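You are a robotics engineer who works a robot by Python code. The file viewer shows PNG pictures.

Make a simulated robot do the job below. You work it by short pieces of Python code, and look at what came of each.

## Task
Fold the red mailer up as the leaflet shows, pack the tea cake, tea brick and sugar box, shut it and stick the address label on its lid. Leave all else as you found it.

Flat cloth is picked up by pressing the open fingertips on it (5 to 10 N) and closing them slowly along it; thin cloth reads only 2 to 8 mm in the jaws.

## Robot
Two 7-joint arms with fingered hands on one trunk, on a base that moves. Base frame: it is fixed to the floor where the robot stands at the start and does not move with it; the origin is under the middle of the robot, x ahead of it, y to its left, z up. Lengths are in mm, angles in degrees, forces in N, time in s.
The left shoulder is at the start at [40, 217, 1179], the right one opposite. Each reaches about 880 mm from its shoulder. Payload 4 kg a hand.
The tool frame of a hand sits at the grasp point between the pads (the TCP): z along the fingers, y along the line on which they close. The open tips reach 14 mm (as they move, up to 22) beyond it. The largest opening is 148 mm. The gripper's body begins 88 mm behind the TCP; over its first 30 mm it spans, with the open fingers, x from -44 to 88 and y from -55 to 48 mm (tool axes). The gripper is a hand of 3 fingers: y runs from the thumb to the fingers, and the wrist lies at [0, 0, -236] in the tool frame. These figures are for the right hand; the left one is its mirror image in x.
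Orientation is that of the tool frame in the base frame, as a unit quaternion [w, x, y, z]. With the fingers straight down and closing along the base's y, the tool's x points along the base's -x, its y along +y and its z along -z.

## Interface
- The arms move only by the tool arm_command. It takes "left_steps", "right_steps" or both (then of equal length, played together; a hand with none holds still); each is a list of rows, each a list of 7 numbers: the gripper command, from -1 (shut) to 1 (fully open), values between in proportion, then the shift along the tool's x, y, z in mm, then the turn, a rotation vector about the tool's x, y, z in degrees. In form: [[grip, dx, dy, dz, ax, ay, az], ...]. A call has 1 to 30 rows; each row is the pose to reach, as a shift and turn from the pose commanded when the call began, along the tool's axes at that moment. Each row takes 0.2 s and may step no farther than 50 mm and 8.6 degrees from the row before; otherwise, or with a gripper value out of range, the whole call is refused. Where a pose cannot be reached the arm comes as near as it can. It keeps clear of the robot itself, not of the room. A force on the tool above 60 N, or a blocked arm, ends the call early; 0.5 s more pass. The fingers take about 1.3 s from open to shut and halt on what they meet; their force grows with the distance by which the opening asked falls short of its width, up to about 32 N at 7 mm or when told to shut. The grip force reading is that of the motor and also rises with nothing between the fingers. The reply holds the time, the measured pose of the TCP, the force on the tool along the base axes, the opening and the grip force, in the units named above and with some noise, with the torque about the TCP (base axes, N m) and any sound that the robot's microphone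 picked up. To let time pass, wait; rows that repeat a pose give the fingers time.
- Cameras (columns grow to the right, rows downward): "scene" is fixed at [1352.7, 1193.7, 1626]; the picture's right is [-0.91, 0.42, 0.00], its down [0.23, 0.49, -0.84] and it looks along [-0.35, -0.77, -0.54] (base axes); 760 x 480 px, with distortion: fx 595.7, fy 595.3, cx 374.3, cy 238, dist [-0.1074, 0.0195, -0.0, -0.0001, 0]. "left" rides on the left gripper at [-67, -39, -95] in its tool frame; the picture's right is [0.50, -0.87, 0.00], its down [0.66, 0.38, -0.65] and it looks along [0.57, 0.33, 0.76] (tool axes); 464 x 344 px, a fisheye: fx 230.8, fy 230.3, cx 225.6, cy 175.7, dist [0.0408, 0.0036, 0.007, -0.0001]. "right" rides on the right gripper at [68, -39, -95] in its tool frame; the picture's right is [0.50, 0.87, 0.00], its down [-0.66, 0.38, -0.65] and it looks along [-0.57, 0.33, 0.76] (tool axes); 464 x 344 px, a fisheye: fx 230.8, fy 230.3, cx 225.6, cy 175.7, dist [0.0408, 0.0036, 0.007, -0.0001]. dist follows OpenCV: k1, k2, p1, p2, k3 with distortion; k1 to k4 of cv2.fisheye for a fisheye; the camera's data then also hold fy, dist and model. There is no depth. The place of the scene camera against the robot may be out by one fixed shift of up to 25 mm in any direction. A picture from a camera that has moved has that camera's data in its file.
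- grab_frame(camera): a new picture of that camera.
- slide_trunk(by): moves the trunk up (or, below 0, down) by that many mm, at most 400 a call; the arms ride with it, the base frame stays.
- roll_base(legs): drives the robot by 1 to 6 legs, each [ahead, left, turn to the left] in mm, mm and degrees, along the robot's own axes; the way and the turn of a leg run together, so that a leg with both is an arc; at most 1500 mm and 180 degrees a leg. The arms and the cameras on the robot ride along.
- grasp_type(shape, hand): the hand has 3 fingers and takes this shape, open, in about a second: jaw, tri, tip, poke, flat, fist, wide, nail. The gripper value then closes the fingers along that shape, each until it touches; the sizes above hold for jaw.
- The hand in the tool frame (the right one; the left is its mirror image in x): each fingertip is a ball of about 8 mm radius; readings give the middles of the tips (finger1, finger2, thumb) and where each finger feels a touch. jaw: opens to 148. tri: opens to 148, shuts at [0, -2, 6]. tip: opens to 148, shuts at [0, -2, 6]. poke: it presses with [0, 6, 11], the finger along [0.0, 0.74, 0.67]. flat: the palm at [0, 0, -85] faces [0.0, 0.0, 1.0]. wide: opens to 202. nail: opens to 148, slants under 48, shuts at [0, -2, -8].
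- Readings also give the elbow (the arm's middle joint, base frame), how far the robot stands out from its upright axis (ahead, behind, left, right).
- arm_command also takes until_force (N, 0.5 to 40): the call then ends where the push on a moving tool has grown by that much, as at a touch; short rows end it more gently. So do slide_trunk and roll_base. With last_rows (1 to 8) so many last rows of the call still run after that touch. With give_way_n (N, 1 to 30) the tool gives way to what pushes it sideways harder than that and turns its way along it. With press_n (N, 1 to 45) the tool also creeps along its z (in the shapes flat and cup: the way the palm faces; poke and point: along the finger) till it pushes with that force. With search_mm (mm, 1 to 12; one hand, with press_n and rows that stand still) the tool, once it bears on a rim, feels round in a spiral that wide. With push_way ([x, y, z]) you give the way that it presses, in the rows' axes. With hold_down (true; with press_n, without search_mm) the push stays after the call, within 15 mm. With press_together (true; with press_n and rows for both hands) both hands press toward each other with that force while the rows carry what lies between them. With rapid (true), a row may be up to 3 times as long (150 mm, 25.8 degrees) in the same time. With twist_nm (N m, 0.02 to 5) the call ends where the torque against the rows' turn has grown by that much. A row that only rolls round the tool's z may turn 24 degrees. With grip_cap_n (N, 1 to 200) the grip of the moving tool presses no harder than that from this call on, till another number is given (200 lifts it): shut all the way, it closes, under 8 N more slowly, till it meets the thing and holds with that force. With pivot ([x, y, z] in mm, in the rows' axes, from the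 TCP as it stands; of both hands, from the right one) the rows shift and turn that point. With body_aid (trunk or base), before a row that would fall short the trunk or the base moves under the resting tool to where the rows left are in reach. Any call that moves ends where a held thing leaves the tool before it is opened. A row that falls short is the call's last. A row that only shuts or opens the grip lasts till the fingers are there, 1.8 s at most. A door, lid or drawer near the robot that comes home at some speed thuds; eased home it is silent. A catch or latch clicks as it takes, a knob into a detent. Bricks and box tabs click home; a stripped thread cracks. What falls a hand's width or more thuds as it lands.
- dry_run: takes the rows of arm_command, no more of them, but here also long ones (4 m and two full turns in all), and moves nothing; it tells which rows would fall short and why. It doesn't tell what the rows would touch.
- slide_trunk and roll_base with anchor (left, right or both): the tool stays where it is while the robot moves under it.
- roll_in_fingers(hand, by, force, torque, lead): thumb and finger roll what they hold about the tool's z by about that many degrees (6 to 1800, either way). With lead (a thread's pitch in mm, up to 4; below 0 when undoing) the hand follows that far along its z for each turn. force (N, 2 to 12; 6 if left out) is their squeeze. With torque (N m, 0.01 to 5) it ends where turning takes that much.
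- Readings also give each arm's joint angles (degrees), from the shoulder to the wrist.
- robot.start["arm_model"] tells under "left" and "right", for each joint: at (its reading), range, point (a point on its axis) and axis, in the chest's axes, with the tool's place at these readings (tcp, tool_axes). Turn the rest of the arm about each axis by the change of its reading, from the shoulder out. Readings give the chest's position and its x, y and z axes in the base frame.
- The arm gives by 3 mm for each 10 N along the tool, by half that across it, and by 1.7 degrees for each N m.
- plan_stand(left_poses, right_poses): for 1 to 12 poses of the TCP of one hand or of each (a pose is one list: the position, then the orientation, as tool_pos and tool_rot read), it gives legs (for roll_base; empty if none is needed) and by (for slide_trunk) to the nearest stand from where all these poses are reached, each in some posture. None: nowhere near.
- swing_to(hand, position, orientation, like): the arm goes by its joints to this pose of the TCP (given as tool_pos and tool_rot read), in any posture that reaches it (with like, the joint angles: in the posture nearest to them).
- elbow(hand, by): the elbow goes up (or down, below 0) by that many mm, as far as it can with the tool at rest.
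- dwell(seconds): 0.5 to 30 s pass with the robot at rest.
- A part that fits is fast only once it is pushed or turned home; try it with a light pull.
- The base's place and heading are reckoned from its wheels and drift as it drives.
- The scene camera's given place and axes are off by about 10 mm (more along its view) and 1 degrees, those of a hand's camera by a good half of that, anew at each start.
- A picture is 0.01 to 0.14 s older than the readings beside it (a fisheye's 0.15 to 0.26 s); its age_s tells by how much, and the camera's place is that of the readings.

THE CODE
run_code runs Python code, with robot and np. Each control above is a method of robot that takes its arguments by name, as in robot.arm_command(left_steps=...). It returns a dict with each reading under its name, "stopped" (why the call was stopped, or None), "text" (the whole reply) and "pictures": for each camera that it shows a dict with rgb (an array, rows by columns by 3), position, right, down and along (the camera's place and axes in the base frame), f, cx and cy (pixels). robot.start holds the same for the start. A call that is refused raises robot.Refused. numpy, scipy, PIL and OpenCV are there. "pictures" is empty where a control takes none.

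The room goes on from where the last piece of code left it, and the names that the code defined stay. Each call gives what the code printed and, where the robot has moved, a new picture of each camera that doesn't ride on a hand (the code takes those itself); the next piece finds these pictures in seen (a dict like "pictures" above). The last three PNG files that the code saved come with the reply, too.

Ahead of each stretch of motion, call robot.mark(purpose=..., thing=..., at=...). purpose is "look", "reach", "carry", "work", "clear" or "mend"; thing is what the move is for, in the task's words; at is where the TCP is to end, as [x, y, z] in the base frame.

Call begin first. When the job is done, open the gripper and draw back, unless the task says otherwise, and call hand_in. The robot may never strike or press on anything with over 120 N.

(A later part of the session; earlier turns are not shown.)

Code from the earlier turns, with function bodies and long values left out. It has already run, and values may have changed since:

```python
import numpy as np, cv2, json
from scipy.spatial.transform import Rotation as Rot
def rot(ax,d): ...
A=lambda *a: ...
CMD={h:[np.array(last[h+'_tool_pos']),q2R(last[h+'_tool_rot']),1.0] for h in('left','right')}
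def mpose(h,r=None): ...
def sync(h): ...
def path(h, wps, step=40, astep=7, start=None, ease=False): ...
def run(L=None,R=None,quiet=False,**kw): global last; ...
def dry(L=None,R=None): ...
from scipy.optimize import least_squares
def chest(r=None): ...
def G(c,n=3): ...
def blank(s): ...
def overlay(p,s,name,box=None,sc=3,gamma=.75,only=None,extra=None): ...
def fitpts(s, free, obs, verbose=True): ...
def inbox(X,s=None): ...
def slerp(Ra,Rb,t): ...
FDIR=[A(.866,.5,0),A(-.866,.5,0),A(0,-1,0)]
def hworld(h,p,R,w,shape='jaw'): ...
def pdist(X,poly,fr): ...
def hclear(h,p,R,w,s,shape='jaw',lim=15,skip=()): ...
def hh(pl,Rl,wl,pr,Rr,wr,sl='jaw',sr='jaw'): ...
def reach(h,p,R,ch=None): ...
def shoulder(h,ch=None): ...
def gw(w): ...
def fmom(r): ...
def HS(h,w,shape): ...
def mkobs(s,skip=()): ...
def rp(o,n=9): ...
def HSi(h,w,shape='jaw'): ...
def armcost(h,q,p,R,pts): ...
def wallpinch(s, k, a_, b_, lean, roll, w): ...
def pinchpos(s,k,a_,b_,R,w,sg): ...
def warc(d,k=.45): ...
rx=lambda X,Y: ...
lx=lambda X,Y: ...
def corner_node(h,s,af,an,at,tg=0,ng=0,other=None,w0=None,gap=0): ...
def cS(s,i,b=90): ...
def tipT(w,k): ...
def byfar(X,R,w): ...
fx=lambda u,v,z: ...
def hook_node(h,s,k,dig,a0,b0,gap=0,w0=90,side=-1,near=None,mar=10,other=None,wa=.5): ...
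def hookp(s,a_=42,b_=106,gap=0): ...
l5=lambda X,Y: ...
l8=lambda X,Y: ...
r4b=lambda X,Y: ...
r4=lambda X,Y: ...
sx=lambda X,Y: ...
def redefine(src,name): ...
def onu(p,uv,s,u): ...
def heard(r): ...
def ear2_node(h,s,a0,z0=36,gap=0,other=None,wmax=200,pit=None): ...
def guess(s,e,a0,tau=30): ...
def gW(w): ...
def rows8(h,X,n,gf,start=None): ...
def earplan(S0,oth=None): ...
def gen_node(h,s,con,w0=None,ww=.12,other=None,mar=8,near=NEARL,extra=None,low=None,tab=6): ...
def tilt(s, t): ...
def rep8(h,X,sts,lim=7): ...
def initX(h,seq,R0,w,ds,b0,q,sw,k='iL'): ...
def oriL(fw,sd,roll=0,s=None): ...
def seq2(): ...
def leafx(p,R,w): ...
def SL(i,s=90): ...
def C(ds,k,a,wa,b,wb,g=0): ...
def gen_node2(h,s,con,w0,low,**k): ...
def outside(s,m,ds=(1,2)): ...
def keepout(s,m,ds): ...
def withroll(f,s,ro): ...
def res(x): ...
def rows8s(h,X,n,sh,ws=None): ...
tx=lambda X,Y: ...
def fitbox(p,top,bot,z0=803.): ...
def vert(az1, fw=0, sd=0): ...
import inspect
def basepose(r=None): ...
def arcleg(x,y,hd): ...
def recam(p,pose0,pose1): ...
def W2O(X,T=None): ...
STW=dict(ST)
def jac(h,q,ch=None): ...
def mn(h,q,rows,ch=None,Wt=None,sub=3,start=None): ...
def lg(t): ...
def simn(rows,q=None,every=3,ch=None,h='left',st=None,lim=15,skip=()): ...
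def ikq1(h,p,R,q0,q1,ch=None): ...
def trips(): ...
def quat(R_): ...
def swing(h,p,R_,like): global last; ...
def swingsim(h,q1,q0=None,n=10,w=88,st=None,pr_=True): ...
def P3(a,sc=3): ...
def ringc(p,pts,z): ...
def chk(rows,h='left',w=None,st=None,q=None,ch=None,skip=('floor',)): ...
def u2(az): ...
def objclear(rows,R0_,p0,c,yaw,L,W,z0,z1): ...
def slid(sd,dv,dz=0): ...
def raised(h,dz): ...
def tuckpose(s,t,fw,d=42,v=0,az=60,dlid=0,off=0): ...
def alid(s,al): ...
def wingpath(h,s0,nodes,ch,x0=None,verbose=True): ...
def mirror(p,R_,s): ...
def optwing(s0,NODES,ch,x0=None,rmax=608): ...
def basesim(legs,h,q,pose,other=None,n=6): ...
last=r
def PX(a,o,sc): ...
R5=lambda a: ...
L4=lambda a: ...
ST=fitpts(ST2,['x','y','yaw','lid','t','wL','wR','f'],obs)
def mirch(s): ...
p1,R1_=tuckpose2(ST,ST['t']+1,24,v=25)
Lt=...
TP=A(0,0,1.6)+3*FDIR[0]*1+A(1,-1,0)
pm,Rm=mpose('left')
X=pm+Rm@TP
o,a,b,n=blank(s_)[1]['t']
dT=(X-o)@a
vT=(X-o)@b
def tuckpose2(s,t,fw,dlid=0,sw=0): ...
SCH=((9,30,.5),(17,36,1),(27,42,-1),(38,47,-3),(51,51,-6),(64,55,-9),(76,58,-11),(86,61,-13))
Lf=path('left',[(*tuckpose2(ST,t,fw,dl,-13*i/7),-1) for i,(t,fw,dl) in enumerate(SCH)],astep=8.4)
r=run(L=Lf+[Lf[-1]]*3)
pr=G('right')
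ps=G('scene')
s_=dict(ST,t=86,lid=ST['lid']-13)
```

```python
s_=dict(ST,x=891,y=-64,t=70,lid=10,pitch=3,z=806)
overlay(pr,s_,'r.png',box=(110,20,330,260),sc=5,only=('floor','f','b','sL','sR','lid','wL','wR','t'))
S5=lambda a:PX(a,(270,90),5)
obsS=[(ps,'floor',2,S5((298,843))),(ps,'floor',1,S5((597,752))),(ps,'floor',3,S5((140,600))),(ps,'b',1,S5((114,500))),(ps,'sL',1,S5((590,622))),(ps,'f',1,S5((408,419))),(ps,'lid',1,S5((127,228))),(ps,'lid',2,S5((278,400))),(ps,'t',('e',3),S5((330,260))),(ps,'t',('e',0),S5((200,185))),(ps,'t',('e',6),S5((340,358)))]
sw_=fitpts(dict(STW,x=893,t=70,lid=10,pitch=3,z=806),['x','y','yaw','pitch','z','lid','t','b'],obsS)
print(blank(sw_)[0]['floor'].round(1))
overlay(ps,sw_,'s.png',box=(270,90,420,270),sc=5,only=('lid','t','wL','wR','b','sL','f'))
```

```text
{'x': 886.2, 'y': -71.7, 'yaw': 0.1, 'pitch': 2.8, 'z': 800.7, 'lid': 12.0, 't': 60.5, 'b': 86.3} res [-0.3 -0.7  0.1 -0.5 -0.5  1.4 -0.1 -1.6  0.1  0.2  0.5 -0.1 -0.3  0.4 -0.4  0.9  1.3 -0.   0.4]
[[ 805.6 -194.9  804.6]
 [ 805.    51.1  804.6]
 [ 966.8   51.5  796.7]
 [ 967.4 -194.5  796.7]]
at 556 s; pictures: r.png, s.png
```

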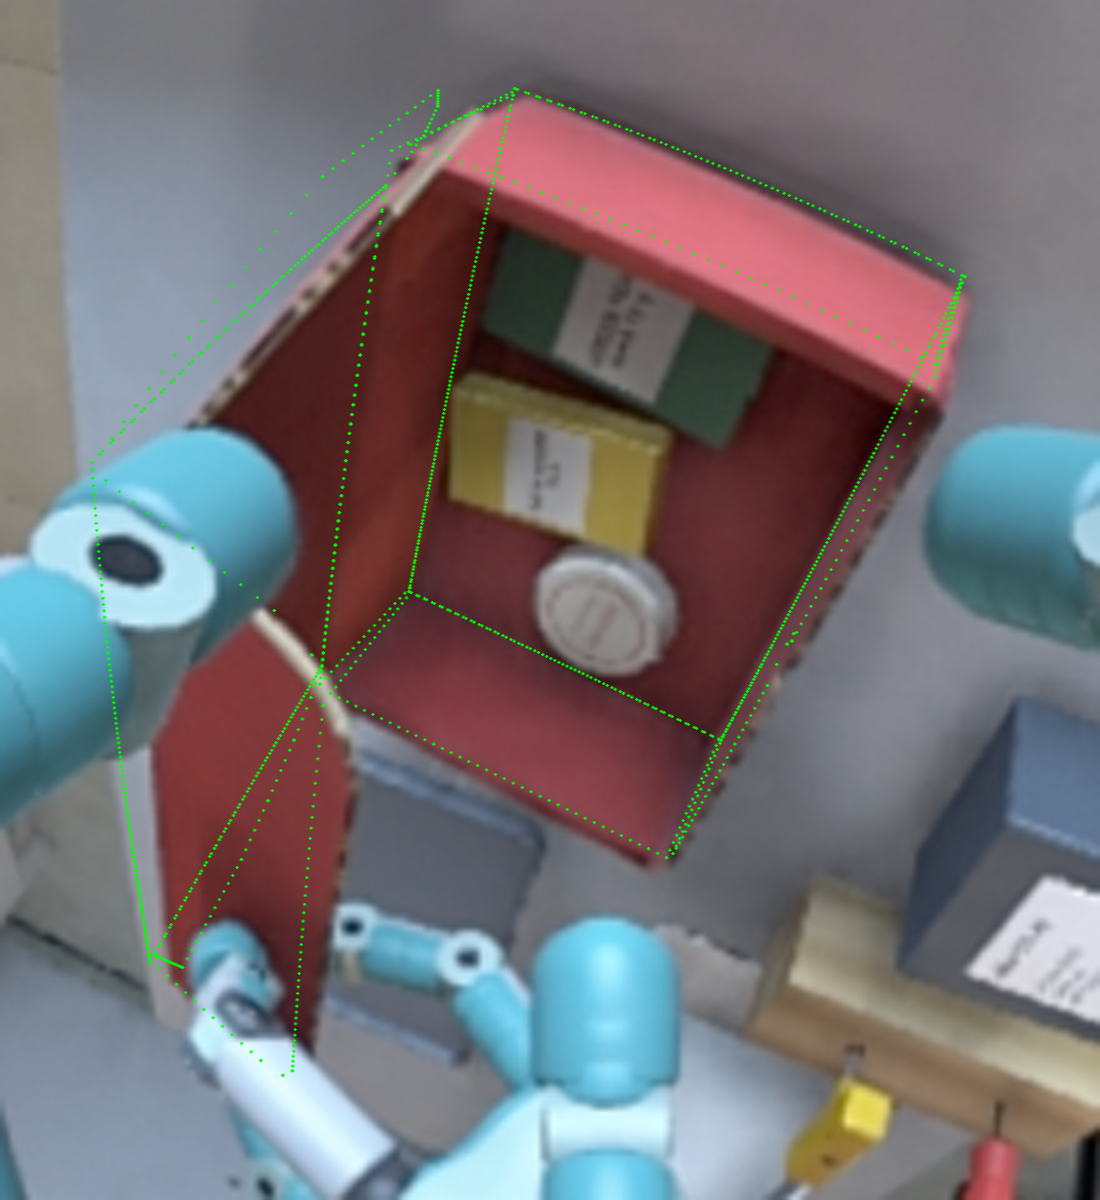

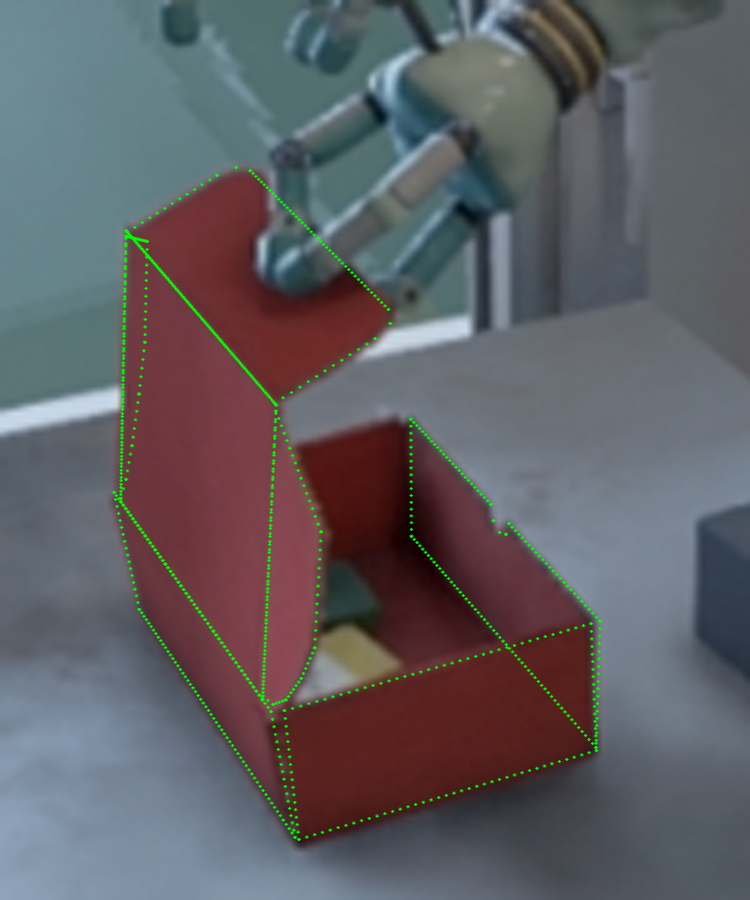

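```python
pm,Rm=mpose('left');Xn=pm+Rm@TP;print(Xn,CMD['left'][0]+CMD['left'][1]@TP)
Rc0=CMD['left'][1]
def pin(x,z,fw): R_=rot('y',61-fw)@Rc0;return A(x,Xn[1]-1,z)-R_@TP,R_,-1
La=path('left',[pin(*a) for a in((919,1052,55),(920,1059,48),(920,1065,41),(916,1069,35),(906,1070,32),(894,1070,31),(884,1069,31),(878,1069,31),(878,1066,35),(878,1062,40),(878,1058,45))],astep=8.4)
chk(La,skip=('floor','t','lid'));print([hh(p,R_,8,*mpose('right'),75) for p,R_,g in La[::2]])
robot.mark(purpose='mend',thing='mailer, drawn back by its tuck flap',at=La[-1][0].tolist())
r=run(L=La+[La[-1]]*2);print(r['left_wrist_torque'],r['left_fingertips'])
pr=G('right');ps=G('scene');s_=dict(ST,x=848,t=43,lid=10)
overlay(pr,s_,'r.png',box=(110,30,350,270),sc=5,only=('floor','f','b','sL','sR','lid','wL','wR','t'));overlay(ps,dict(STW,t=43,lid=10,x=852,y=-60),'s.png',box=(270,90,420,270),sc=5,only=('lid','t','wL','wR','b','sL','f'))
```

```text
[ 918.8  -31.5 1045.5] [ 919.4  -33.6 1039.2]
11 rows {'jl': (11, 0), 'reach': (33, 3)} end q [105, -9, -122, 78, -139, 86, 20] [ 626.  148. 1348.]
[(72, 'wrist', 'f1.0'), (76, 'palm', 'f1.0'), (74, 'palm', 'f1.0'), (71, 'palm', 'f1.0'), (69, 'palm', 'f1.0'), (71, 'palm', 'f1.0')]
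t 559.3 stopped: None
  left [ 876.1  -27.6 1065.7] err [-2.9  3.7  4. ] aerr 0.3 F [-1.4, 0.5, 5.8] w 13.6 gf 18.3 elb [622.3, 153.1, 1354.6] q [107, -9, -122, 80, -139, 87, 21]
  extra {'left_mean force': [-0.86, 1.23, 5.11], 'left_touch': [None, [4.2, 0.4, 3.2], [1.1, -4.6, 2.3]], 'right_mean force': [-0.04, 0.3, -0.36], "left joints allow a turn about the tool's z of": [180.0, -170.0], 'stops so far': 2}
[0.0, 0.05, 0.02] [[-5.9, 1.0, 1.5], [7.7, 3.6, 2.7], [-0.1, -9.3, 3.1]]
at 559 s; pictures: scene, r.png, s.png
```

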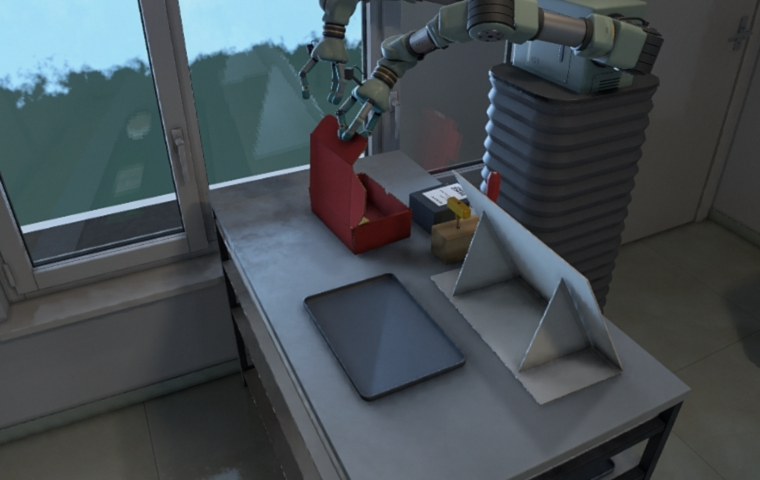

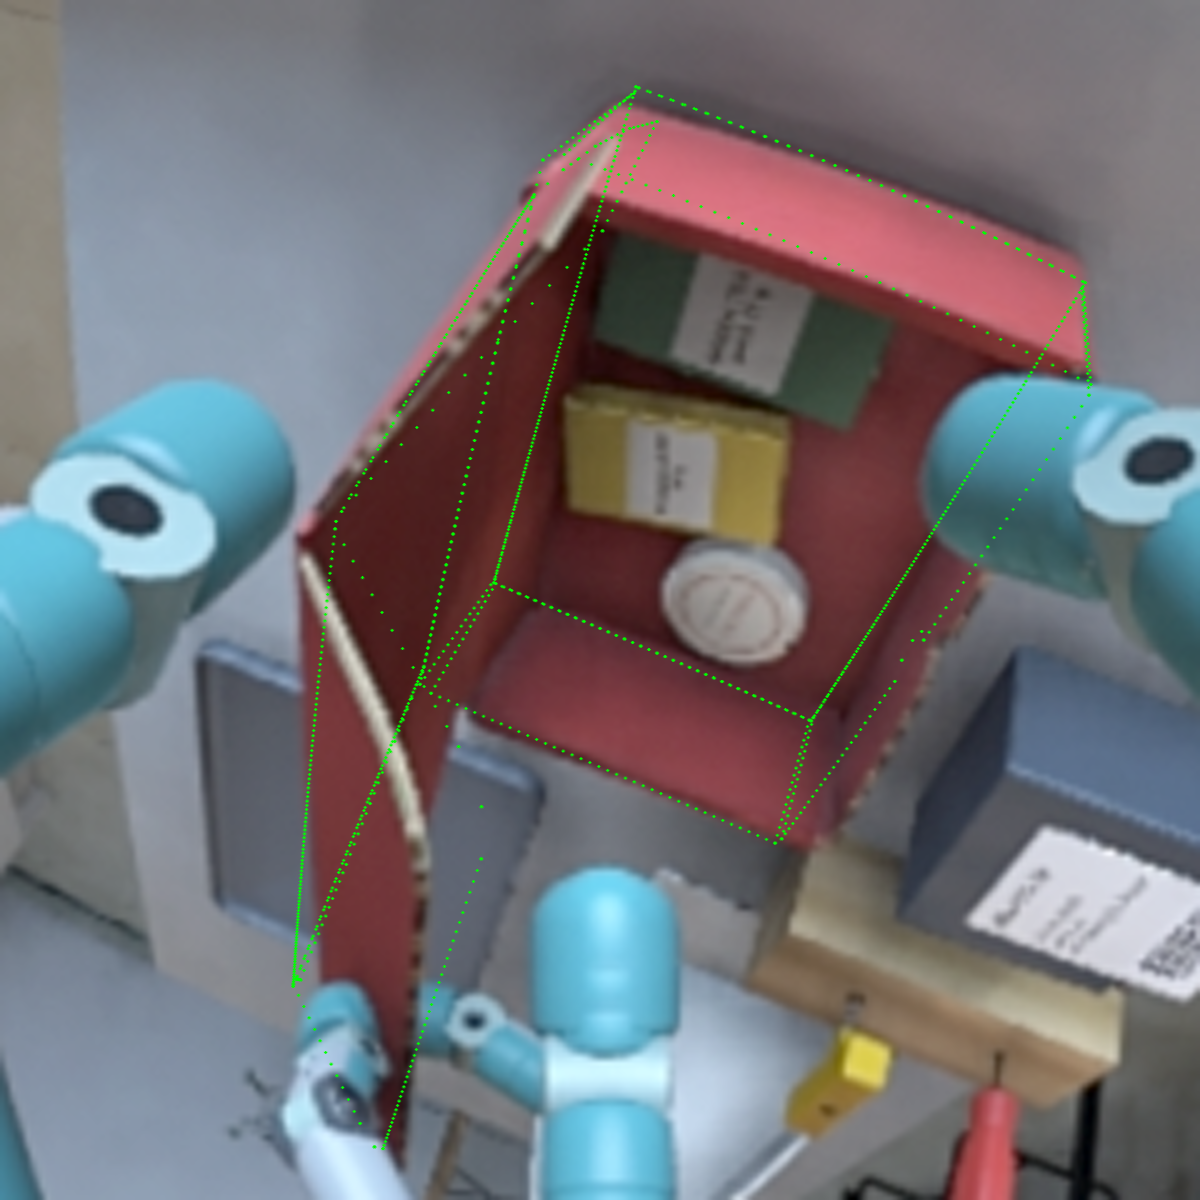

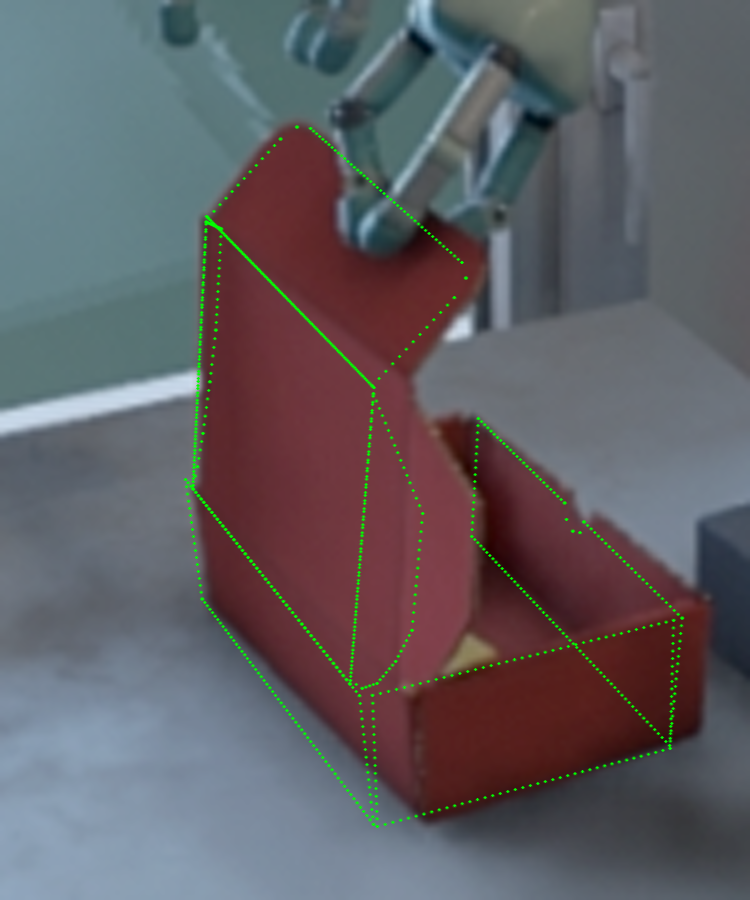

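```python
obs=[(pr,'floor',3,R5((628,108))),(pr,'floor',0,R5((1083,263))),(pr,'b',1,R5((524,188))),(pr,'f',('e',6),R5((900,715))),(pr,'f',('e',1),R5((965,610))),(pr,'sL',('e',1),R5((600,765))),(pr,'sL',1,R5((818,848))),
 (pr,'t',('e',3),R5((424,900))),(pr,'t',('e',3),R5((415,1000))),(pr,'t',('e',0),R5((350,665))),(pr,'wR',4,R5((619,143))),(pr,'wR',5,R5((550,249))),(pr,'lid',1,R5((306,538)))]
s_=fitpts(dict(ST,x=840,y=-57,yaw=7,t=33,lid=10),['x','y','yaw','lid','t','wR','f'],obs)
pl=G('left')
overlay(pr,s_,'r.png',box=(110,30,350,270),sc=4,only=('floor','f','b','sL','sR','lid','wL','wR','t'));overlay(pl,s_,'l.png',sc=2,only=('floor','f','b','sL','sR','lid','wL','wR','t'))
overlay(ps,dict(s_,x=s_['x']+5,y=s_['y']+1.5),'s.png',box=(270,90,420,270),sc=5,only=('lid','t','wL','wR','b','sL','f'))
```

```text
{'x': 840.3, 'y': -61.2, 'yaw': 5.6, 'lid': 8.4, 't': 40.3, 'wR': 30.5, 'f': 89.4} res [-1.5 -0.2  0.   0.2  0.6 -0.7  0.5 -0.5  1.   0.2  0.7 -0.3 -0.2  1.3  0.1 -0.2 -0.   0.1 -0.4  0.5]
at 559 s; pictures: r.png, l.png, s.png
```

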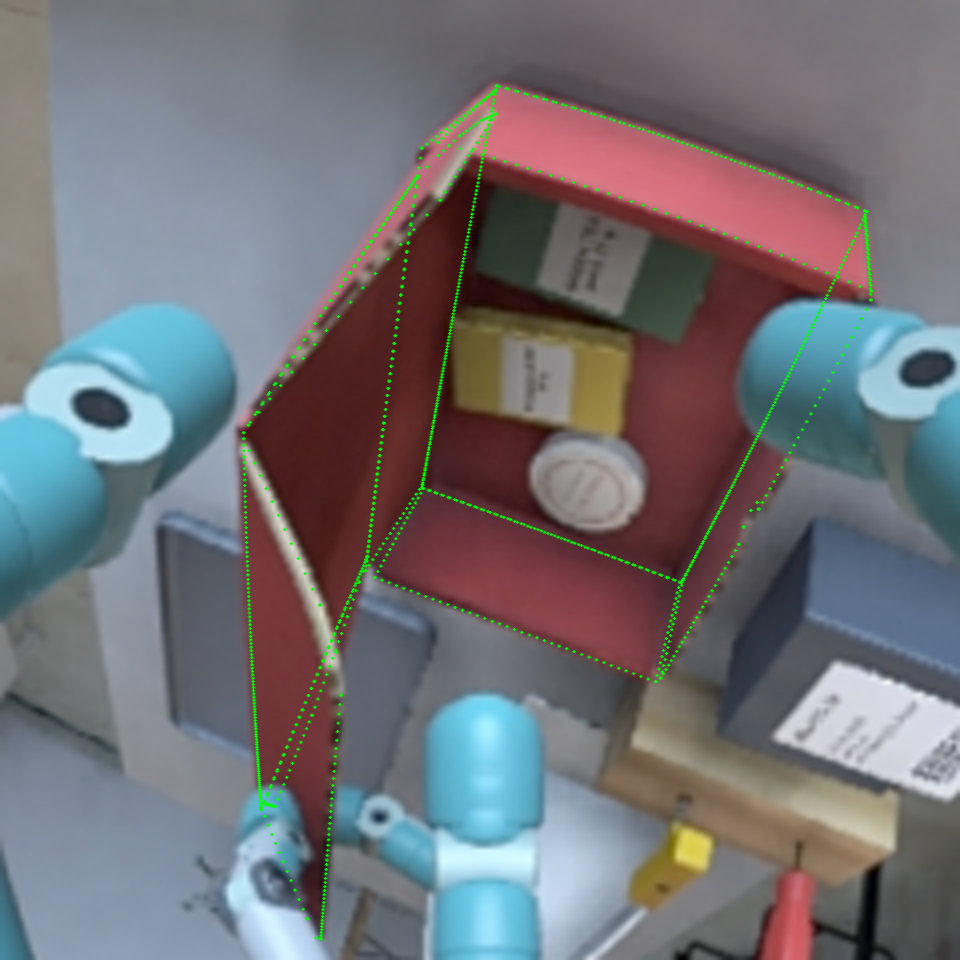

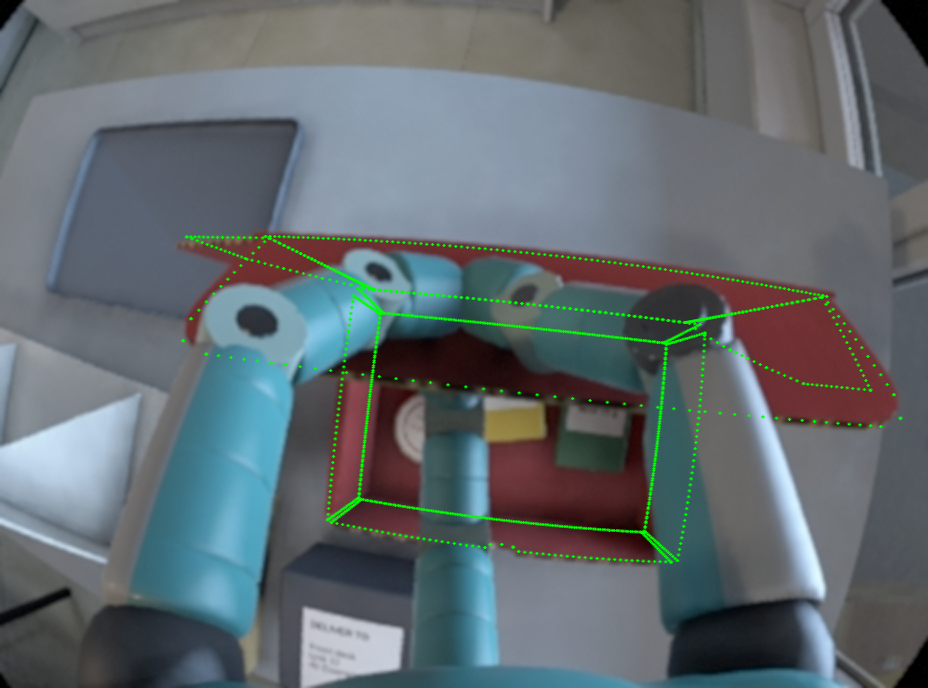

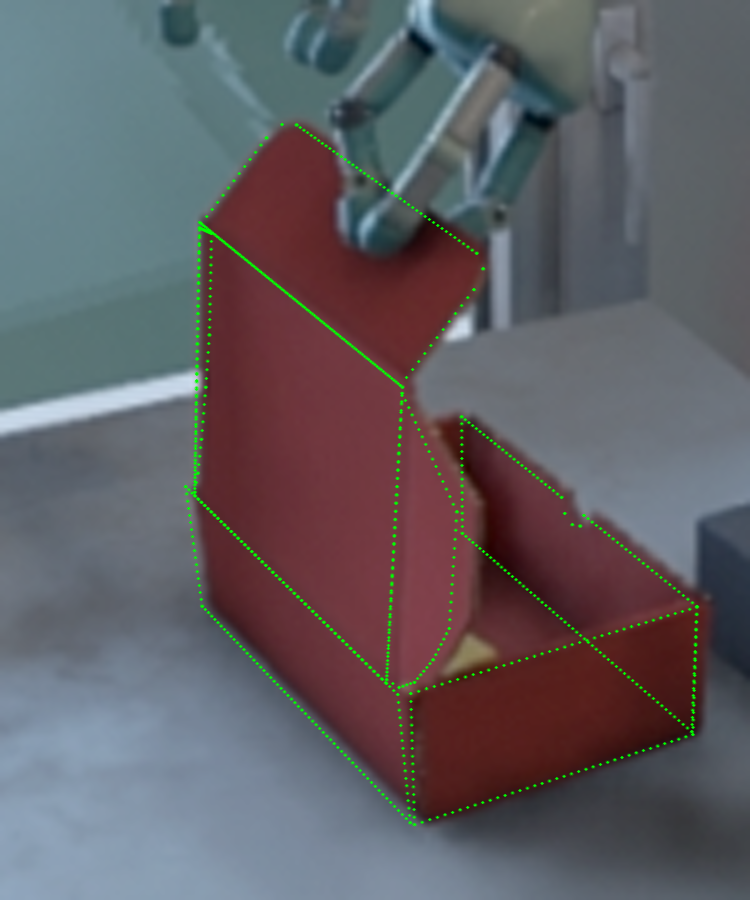

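```python
ST=dict(s_,wL=0)
def optwing2(s0,NODES,ch,x0=None,rmax=608,other=None,wo=.12,mar=12.,sm=.35):
    sh=shoulder('left',ch);_,tag=HS('left',0,'jaw');ix=[np.where(tag=='tip%d'%k)[0][0] for k in range(3)]
    dd=[np.isin(tag,['tip%d'%k,'f%d.2'%k]) for k in range(3)];mm=[tag=='f%d.1'%k for k in range(3)]
    St=[alid(dict(s0,wL=n[0]),n[1]) for n in NODES];Ob=[mkobs(s) for s in St];Rn=[rot('z',s0['yaw'])@vert(n[7],n[5],n[6]) for n in NODES]
    def un(x,i): return x[7*i:7*i+3],Rot.from_rotvec(np.radians(x[7*i+3:7*i+6])).as_matrix()@Rn[i],x[7*i+6]
    def node(x,i):
        p,R_,w=un(x,i);n=NODES[i];ob=Ob[i];S_,_=HSi('left',w);X=S_[:,:3]@R_.T+p;rad=S_[:,3];out=[]
        DD={k:pdist(X,*ob[k])-rad for k in('lid','wL','t','sL','rL','b')}
        o,a,b,nn=ob['wL'][1];c=X[ix[1]]-o;out+=[.6*(c@a-n[2]),.25*(c@b-n[3]),1.5*DD['wL'][dd[1]].min(),.3*(-c@nn-10.2)]
        o,a,b,nn=ob['lid'][1];c=X[ix[0]]-o;gp=DD['lid'][dd[0]].min();lo,hi=n[4]
        out+=[1.5*(np.clip(gp,lo,hi)-gp),(.3 if hi==0 else 0)*(-c@nn-10.2),1.5*min(0,-c@nn-10.2),.5*max(0,c@b-(92 if hi<15 else 100)),.05*(c@a-105),.5*max(0,c@a-130),.5*max(0,75-c@a)]
        for k in DD:
            m=np.full(len(X),mar)
            if k=='wL':
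                m[dd[1]]=0;m[mm[1]]=3;m[dd[0]]=4
                if n[0]>120: m[dd[2]|mm[2]|mm[0]]=4
            if k=='lid':
                m[dd[0]]=0;m[mm[0]]=4;m[dd[1]]=8 if n[0]<150 else 2
                if n[0]>100: m[dd[2]]=0;m[mm[2]]=4
            out+=list(.8*np.maximum(0,m-DD[k]))
        if other is not None: out.append(.6*max(0,25-((np.linalg.norm(X[:,None]-other[0][None],axis=2)-other[1][None]).min(1)-rad).min()))
        out+=[.6*max(0,np.linalg.norm(p-236*R_[:,2]-sh)-rmax),.1*(w-n[8]),max(0,6-w)]+list(wo*x[7*i+3:7*i+6])
        return np.array(out)
    N=len(NODES);Wn=np.array([n[8] for n in NODES])
    if x0 is None:
        x0=np.zeros(7*N)
        for i,n in enumerate(NODES):
            o,a,b,nn=Ob[i]['wL'][1];x0[7*i:7*i+3]=o+a*n[2]+b*n[3]-nn*10.2-Rn[i]@tipT(n[8],1);x0[7*i+6]=n[8]
    def f(x):
        Y=x.reshape(N,7);return np.concatenate([node(x,i) for i in range(N)]+[(sm*np.diff(Y[:,3:6],axis=0)).ravel(),.6*np.diff(Y[:,6]-Wn)])
    m=len(node(x0,0));from scipy.sparse import lil_matrix
    Sp=lil_matrix((len(f(x0)),7*N),dtype=int)
    for i in range(N): Sp[m*i:m*(i+1),7*i:7*i+7]=1
    for i in range(N-1): Sp[m*N+3*i:m*N+3*i+3,7*i:7*i+14]=1;Sp[m*N+3*(N-1)+i,7*i:7*i+14]=1
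    o=least_squares(f,x0,jac_sparsity=Sp,max_nfev=80,diff_step=1e-4,x_scale=1.)
    P=[un(o.x,i) for i in range(N)];Rz=rot('z',s0['yaw'])
    for i,(p,R_,w) in enumerate(P):
        ob=Ob[i];ol,al,bl,nl=ob['lid'][1];ow,aw,bw,nw=ob['wL'][1];a_=p+R_@tipT(w,0)-ol;b_=p+R_@tipT(w,1)-ow;c_=p+R_@tipT(w,2)-ol;z=Rz.T@R_[:,2]
        print(NODES[i][:2],inbox(p,s0).round(),'w%.0f fw%.0f sd%.0f'%(w,np.degrees(np.arcsin(z[0])),np.degrees(np.arcsin(-z[1]))),'A s%.0f v%.0f g%.0f'%(a_@al,a_@bl,-a_@nl-10.2),'C s%.0f v%.0f g%.0f'%(c_@al,c_@bl,-c_@nl-10.2),'B d%.0f s%.0f g%.0f'%(b_@aw,b_@bw,-b_@nw-10.2),reach('left',p,R_,ch),hclear('left',p,R_,w,St[i],lim=10))
    return P,St,o.x
def mirpts(X,s):
    Rz=rot('z',s['yaw']);M=Rz@np.diag([1,-1,1.])@Rz.T;o=A(s['x'],s['y'],0);return (X-o)@M.T+o
Xo_,ro_,_=hworld('left',*mpose('left'),8);al=180-ST['b']-ST['lid']
NO=[(24,al,54,80,(8,22),14,18,140,74),(38,al,53,80,(8,22),13,20,148,74),(54,al,51,80,(8,18),12,22,158,74),(72,al,49,82,(6,14),11,24,168,72),(92,al,48,84,(2,6),10,28,178,70),(112,al,48,85,(0,0),10,35,182,62),(132,al,48,86,(0,0),10,42,182,48),(152,al,48,86,(0,0),10,47,182,30),(168,al,48,86,(0,0),10,50,182,14)]
POm,SO_,xo=optwing2(ST,NO,mirch(ST),rmax=610,other=(mirpts(Xo_,ST),ro_))
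PO=[(*mirror(p,R_,ST),w) for p,R_,w in POm]
```

```text
(24, 85.12076260305167) [107. 150. 987.] w83 fw20 sd21 A s120 v101 g22 C s104 v174 g64 B d56 s82 g6 610 {'wL': (0, 'f1.1')}
(38, 85.12076260305167) [ 97. 149. 984.] w83 fw18 sd22 A s121 v102 g18 C s97 v178 g49 B d54 s84 g3 610 {'wL': (0, 'f1.1')}
(54, 85.12076260305167) [ 87. 144. 979.] w81 fw15 sd22 A s116 v100 g16 C s87 v177 g34 B d51 s83 g1 610 {'wL': (1, 'tip1')}
(72, 85.12076260305167) [ 80. 134. 974.] w76 fw13 sd21 A s109 v94 g13 C s81 v169 g19 B d48 s84 g-0 610 {'wL': (0, 'tip1')}
(92, 85.12076260305167) [ 69. 125. 974.] w71 fw10 sd23 A s108 v91 g7 C s78 v160 g-0 B d51 s90 g-0 610 {'lid': (7, 'tip0'), 'wL': (0, 'tip1')}
(112, 85.12076260305167) [ 63. 111. 975.] w61 fw9 sd28 A s108 v84 g2 C s77 v141 g-13 B d51 s95 g0 611 {'lid': (2, 'tip0'), 'wL': (0, 'tip1')}
(132, 85.12076260305167) [ 65.  98. 976.] w50 fw11 sd35 A s111 v77 g2 C s77 v121 g-12 B d48 s97 g1 611 {'lid': (2, 'tip0'), 'wL': (1, 'tip1')}
(152, 85.12076260305167) [ 74.  85. 979.] w38 fw14 sd42 A s115 v67 g3 C s83 v100 g-2 B d43 s96 g-1 613 {'lid': (-2, 'tip2'), 'wL': (-1, 'tip1'), 't': (8, 'f0.1')}
(168, 85.12076260305167) [ 77.  79. 983.] w25 fw15 sd46 A s116 v65 g3 C s89 v88 g-0 B d42 s101 g-1 614 {'lid': (0, 'tip2'), 'wL': (-1, 'tip1'), 't': (8, 'f0.1')}
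at 559 s; pictures: none, as the robot has not moved
```

```python
src=inspect.getsource(optwing2).replace("        for k in DD:\n","        c2=X[ix[2]]-o;g2=-c2@nn-10.2;out.append((1.2*min(0,g2-1)+.3*max(0,g2-4)) if n[0]>105 else 0)\n        for k in DD:\n")
redefine(src,'optwing2')
NO=[(24,al,54,80,(8,22),14,18,140,74),(38,al,53,80,(8,22),13,20,148,74),(54,al,51,80,(8,18),12,22,156,74),(72,al,49,82,(6,14),11,24,163,72),(92,al,48,84,(2,6),10,28,170,70),(112,al,48,85,(0,1),9,35,174,62),(132,al,48,86,(0,0),9,43,176,48),(152,al,47,86,(0,0),9,50,176,30),(168,al,47,86,(0,0),9,54,176,12)]
POm,SO_,xo=optwing2(ST,NO,mirch(ST),rmax=617,other=(mirpts(Xo_,ST),ro_))
PO=[(*mirror(p,R_,ST),w) for p,R_,w in POm]
```

```text
(24, 85.12076260305167) [107. 149. 985.] w83 fw19 sd22 A s119 v101 g21 C s101 v173 g64 B d56 s81 g5 617 {'wL': (0, 'f1.1')}
(38, 85.12076260305167) [ 97. 148. 981.] w83 fw16 sd23 A s118 v102 g18 C s93 v177 g49 B d54 s82 g2 617 {'wL': (0, 'f1.1')}
(54, 85.12076260305167) [ 88. 143. 977.] w81 fw14 sd23 A s114 v99 g15 C s84 v176 g34 B d51 s82 g1 617 {'wL': (1, 'tip1')}
(72, 85.12076260305167) [ 80. 133. 972.] w78 fw11 sd22 A s108 v92 g12 C s79 v167 g21 B d48 s83 g-0 617 {'wL': (0, 'tip1')}
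(92, 85.12076260305167) [ 72. 121. 973.] w74 fw9 sd23 A s108 v84 g7 C s78 v155 g7 B d50 s89 g-0 617 {'lid': (7, 'tip0'), 'wL': (0, 'tip1')}
(112, 85.12076260305167) [ 69. 106. 974.] w66 fw8 sd29 A s111 v74 g4 C s76 v136 g0 B d49 s92 g0 619 {'lid': (4, 'tip0'), 'wL': (0, 'tip1'), 't': (9, 'f0.1')}
(132, 85.12076260305167) [ 71.  94. 975.] w54 fw10 sd37 A s113 v68 g3 C s76 v116 g-1 B d45 s92 g0 620 {'lid': (2, 'tip2'), 'wL': (0, 'tip1'), 't': (8, 'f0.1')}
(152, 85.12076260305167) [ 74.  84. 978.] w39 fw12 sd43 A s115 v64 g3 C s81 v99 g-0 B d44 s95 g-0 620 {'lid': (0, 'tip2'), 'wL': (0, 'tip1'), 't': (8, 'f0.1')}
(168, 85.12076260305167) [ 77.  78. 982.] w24 fw13 sd46 A s115 v64 g3 C s89 v87 g0 B d42 s100 g-1 620 {'lid': (0, 'tip2'), 'wL': (-1, 'tip1'), 't': (8, 'f0.1')}
at 559 s; pictures: none, as the robot has not moved
```

```python
ch2=(chest()[0]-A(0,0,55),chest()[1])
p0,R0_,w0=PO[0]
pre=p0-R0_[:,2]*50+A(10,-8,0)
Ra=path('right',[(A(915,-232,1078),slerp(CMD['right'][1],R0_,.6),gw(80)),(pre,R0_,gw(w0)),(p0+A(4,-2,0),R0_,gw(w0),2)],step=30)
qr=mn('right',np.array(last['right_joint angles']),[tuple(CMD['right'])]*2,ch2)[-1][0]
wc,q=chk(Ra,'right',q=qr,ch=ch2)
Rf=path('right',[(p,R_,gw(w),2 if i>3 else 1) for i,(p,R_,w) in enumerate(PO[1:])],start=Ra[-1],step=14)
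wc,q=chk(Rf,'right',q=q,ch=ch2,skip=('floor','wR'))
print([hh(*mpose('left'),8,p,R_,(g+1)*74) for p,R_,g in (Ra+Rf)[::3]])
ql=mn('left',np.array(last['left_joint angles']),[tuple(CMD['left'])]*2,ch2)[-1];print(ql[0].round(),ql[1][3].round())
```

```text
8 rows {'t': (15, 7), 'jl': (43, 7), 'reach': (14, 7), 'lid': (15, 7), 'wR': (11, 7)} end q [90, 29, -95, 45, -88, 75, 17] [ 626. -352. 1208.]
16 rows {'lid': (0, 12), 't': (8, 10), 'jl': (44, 0), 'reach': (16, 0)} end q [80, 32, -83, 49, -72, 76, 46] [ 615. -367. 1160.]
[(83, 'palm', 'f1.0'), (103, 'f2.0', 'f1.0'), (108, 'f2.0', 'f1.0'), (106, 'f2.0', 'f1.0'), (104, 'f2.1', 'f1.0'), (95, 'f2.1', 'f1.0'), (88, 'f2.1', 'f1.0'), (87, 'f2.1', 'f1.0')]
[ 111.   -8. -119.   78. -134.   88.   15.] [ 617.  153. 1330.]
at 559 s; pictures: none, as the robot has not moved
```

```python
robot.mark(purpose='reach',thing='right lid wing',at=p0.tolist())
cl=[x.copy() if hasattr(x,'copy') else x for x in CMD['left']];m0=mpose('left')[0]
r=robot.slide_trunk(by=-55,anchor='both');last=r;heard(r);print(chest()[0],mpose('left')[0]-m0,r['left_wrist_force'],mpose('right')[0]-CMD['right'][0])
sync('right')
Ra=path('right',[(A(915,-232,1078),slerp(CMD['right'][1],R0_,.6),gw(80)),(pre,R0_,gw(w0)),(p0+A(4,-2,0),R0_,gw(w0),2)],step=30)
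r=run(R=Ra,grip_cap_n=16);print(r['left_wrist_force'],mpose('left')[0]-m0)
pr=G('right');overlay(pr,ST,'r.png',sc=3,only=('floor','f','b','sL','sR','lid','wL','wR','t'))
```

```text
[ 247.     7.5 1214.4] [ 1.5 -0.4 -1.7] [-0.8, 0.6, 5.0] [-0.8  0.3  1.5]
t 563.7 stopped: None
  right [ 964.9 -198.7  983.1] err [-0.7  2.5 -2.3] aerr 0.2 F [-0.8, -0.1, -0.8] w 82.2 gf 0.0 elb [623.1, -359.2, 1211.6] q [90, 31, -95, 49, -90, 74, 20]
  extra {'left_touch': [None, [3.7, 1.2, 2.5], [1.2, -4.9, 2.2]], "right joints allow a turn about the tool's z of": [150.0, -190.0], 'stops so far': 2}
[-0.5, 0.1, 4.3] [ 1.7 -0.3 -1.4]
at 564 s; pictures: scene, r.png
```

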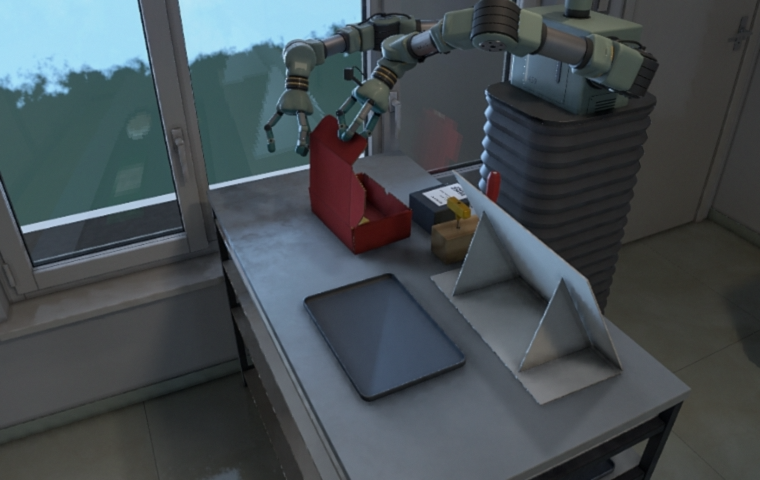

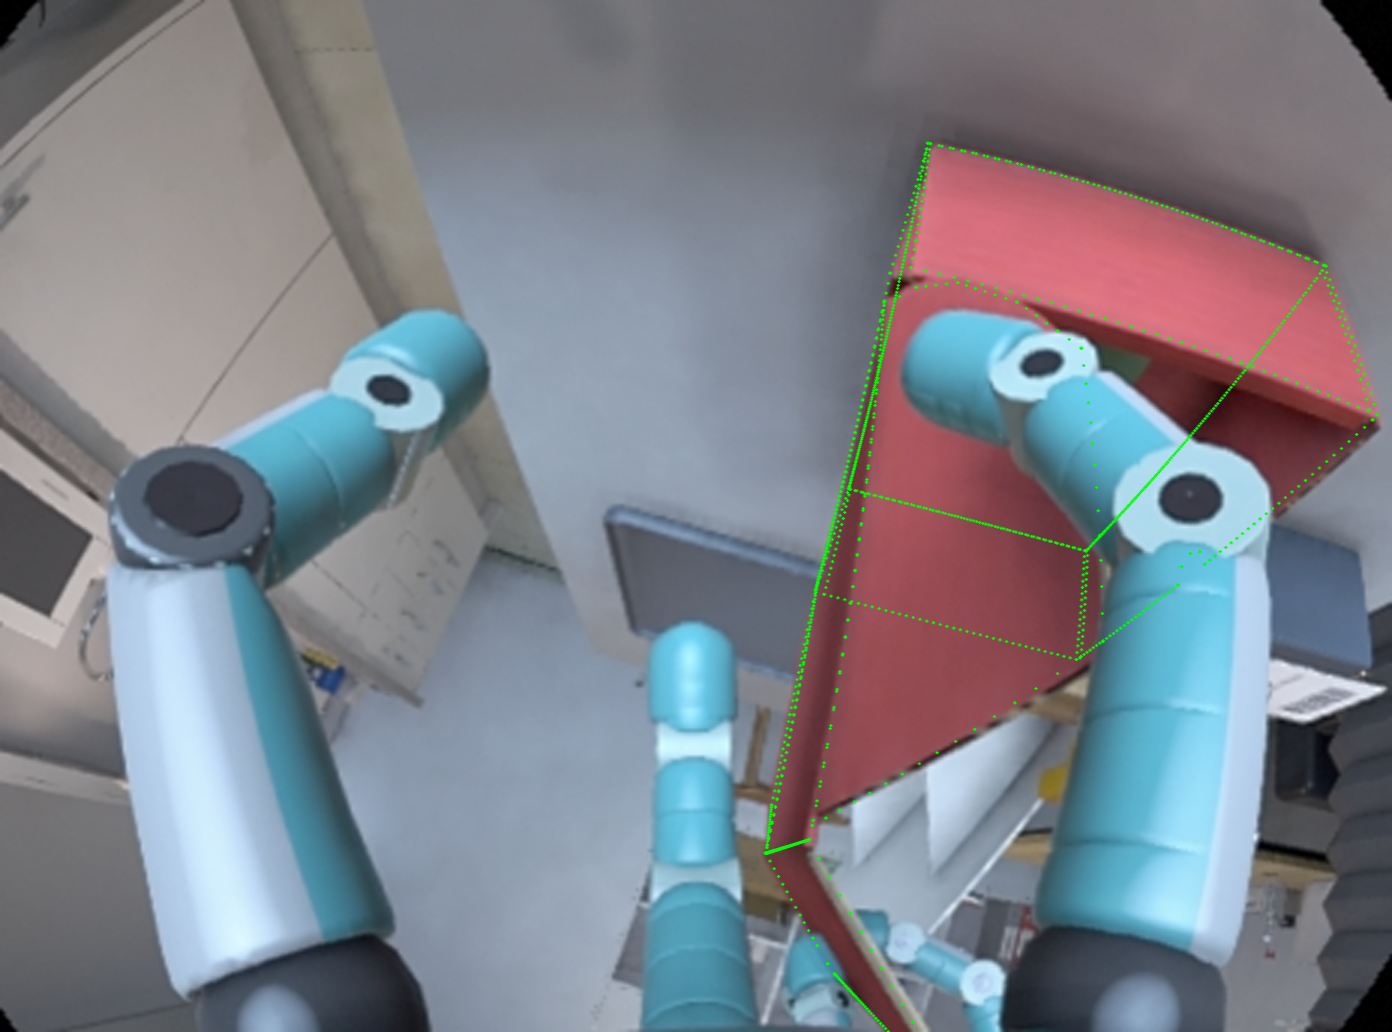

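```python
ST.update(y=ST['y']+1)
redefine(inspect.getsource(optwing2).replace(".1*(w-n[8])","wwt*(w-n[8])").replace("sm=.35","sm=.35,wwt=.1"),'optwing2')
NO=[(24,al,54,80,(8,22),14,18,140,72),(38,al,53,80,(8,22),13,20,148,72),(54,al,51,80,(8,18),12,22,156,72),(72,al,50,82,(6,14),11,24,163,72),(92,al,49,84,(2,6),10,28,170,72),(112,al,50,85,(0,1),9,35,174,72),(132,al,48,86,(0,0),9,43,176,56),(152,al,46,86,(0,0),9,50,176,38),(168,al,45,86,(0,0),9,54,176,22)]
POm,SO_,xo=optwing2(ST,NO,mirch(ST),rmax=616,other=(mirpts(Xo_,ST),ro_),wwt=1.5)
PO=[(*mirror(p,R_,ST),w) for p,R_,w in POm]
off=A(.5,-1.5,1.5)
Rf=path('right',[(PO[0][0]+off+A(3,-1,0),PO[0][1],gw(72),1),(None,None,None,1)]+[(p+off,R_,gw(72),2) for p,R_,w in PO[1:6]],step=14)
robot.mark(purpose='work',thing='right lid wing, folded in',at=PO[-1][0].tolist())
r=run(R=Rf+[Rf[-1]]*2);print(r['left_wrist_force'],mpose('left')[0]-m0,r['right_fingertips'])
pr=G('right');overlay(pr,dict(ST,wR=112),'r.png',sc=3,only=('floor','f','b','sL','sR','lid','wL','wR','t'))
pl=G('left');overlay(pl,dict(ST,wR=112),'l.png',sc=2,only=('floor','f','b','sL','sR','lid','wL','wR','t'))
```

```text
(24, 85.12076260305167) [105. 149. 986.] w72 fw16 sd18 A s116 v105 g19 C s102 v170 g57 B d55 s87 g6 616 {'wL': (0, 'f1.1')}
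(38, 85.12076260305167) [ 95. 148. 983.] w73 fw13 sd20 A s115 v105 g15 C s95 v173 g43 B d52 s88 g3 616 {'wL': (0, 'f1.1')}
(54, 85.12076260305167) [ 85. 143. 977.] w72 fw11 sd21 A s111 v102 g12 C s85 v172 g28 B d50 s86 g1 617 {'wL': (1, 'tip1')}
(72, 85.12076260305167) [ 78. 133. 973.] w72 fw9 sd21 A s106 v94 g10 C s79 v165 g17 B d48 s86 g-0 616 {'lid': (10, 'tip0'), 'wL': (0, 'tip1')}
(92, 85.12076260305167) [ 72. 121. 972.] w72 fw7 sd24 A s107 v84 g7 C s76 v154 g6 B d49 s89 g-0 616 {'lid': (7, 'tip0'), 'wL': (0, 'tip1')}
(112, 85.12076260305167) [ 68. 104. 973.] w71 fw7 sd30 A s111 v70 g4 C s73 v135 g1 B d53 s91 g0 618 {'lid': (4, 'tip0'), 'wL': (0, 'tip1'), 't': (9, 'f0.1')}
(132, 85.12076260305167) [ 71.  92. 974.] w56 fw8 sd38 A s112 v65 g3 C s74 v114 g0 B d47 s92 g0 618 {'lid': (2, 'tip2'), 'wL': (0, 'tip1'), 't': (9, 'f0.1')}
(152, 85.12076260305167) [ 74.  83. 977.] w38 fw10 sd43 A s113 v64 g2 C s80 v97 g-0 B d43 s95 g-0 618 {'lid': (0, 'tip2'), 'wL': (0, 'tip1'), 't': (9, 'f0.1')}
(168, 85.12076260305167) [ 77.  78. 981.] w23 fw11 sd47 A s113 v63 g2 C s88 v86 g-0 B d41 s99 g-1 618 {'lid': (0, 'tip2'), 'wL': (-1, 'tip1'), 't': (9, 'f0.1')}
t 566.6 stopped: None
  right [ 918.1 -157.5  973.5] err [-0.2  1.4 -1. ] aerr 0.4 F [-0.3, -2.7, 0.2] w 72.1 gf 0.0 elb [630.2, -342.7, 1204.1] q [88, 28, -94, 47, -84, 85, 45]
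  extra {'left_mean force': [-0.62, 0.61, 4.9], 'left_touch': [None, [4.0, 1.0, 2.7], [0.2, -4.5, 2.2]], 'right_mean force': [0.51, -1.5, -0.28], 'right_touch': [[36.0, 27.7, 15.3], None, None], "right joints allow a turn about the tool's z of": [130.0, -210.0], 'stops so far': 2}
[-1.3, 0.5, 5.6] [ 1.7 -0.4 -1.4] [[37.6, 22.5, 6.2], [-37.8, 21.2, 5.0], [0.6, -43.4, 6.6]]
at 567 s; pictures: scene, r.png, l.png
```

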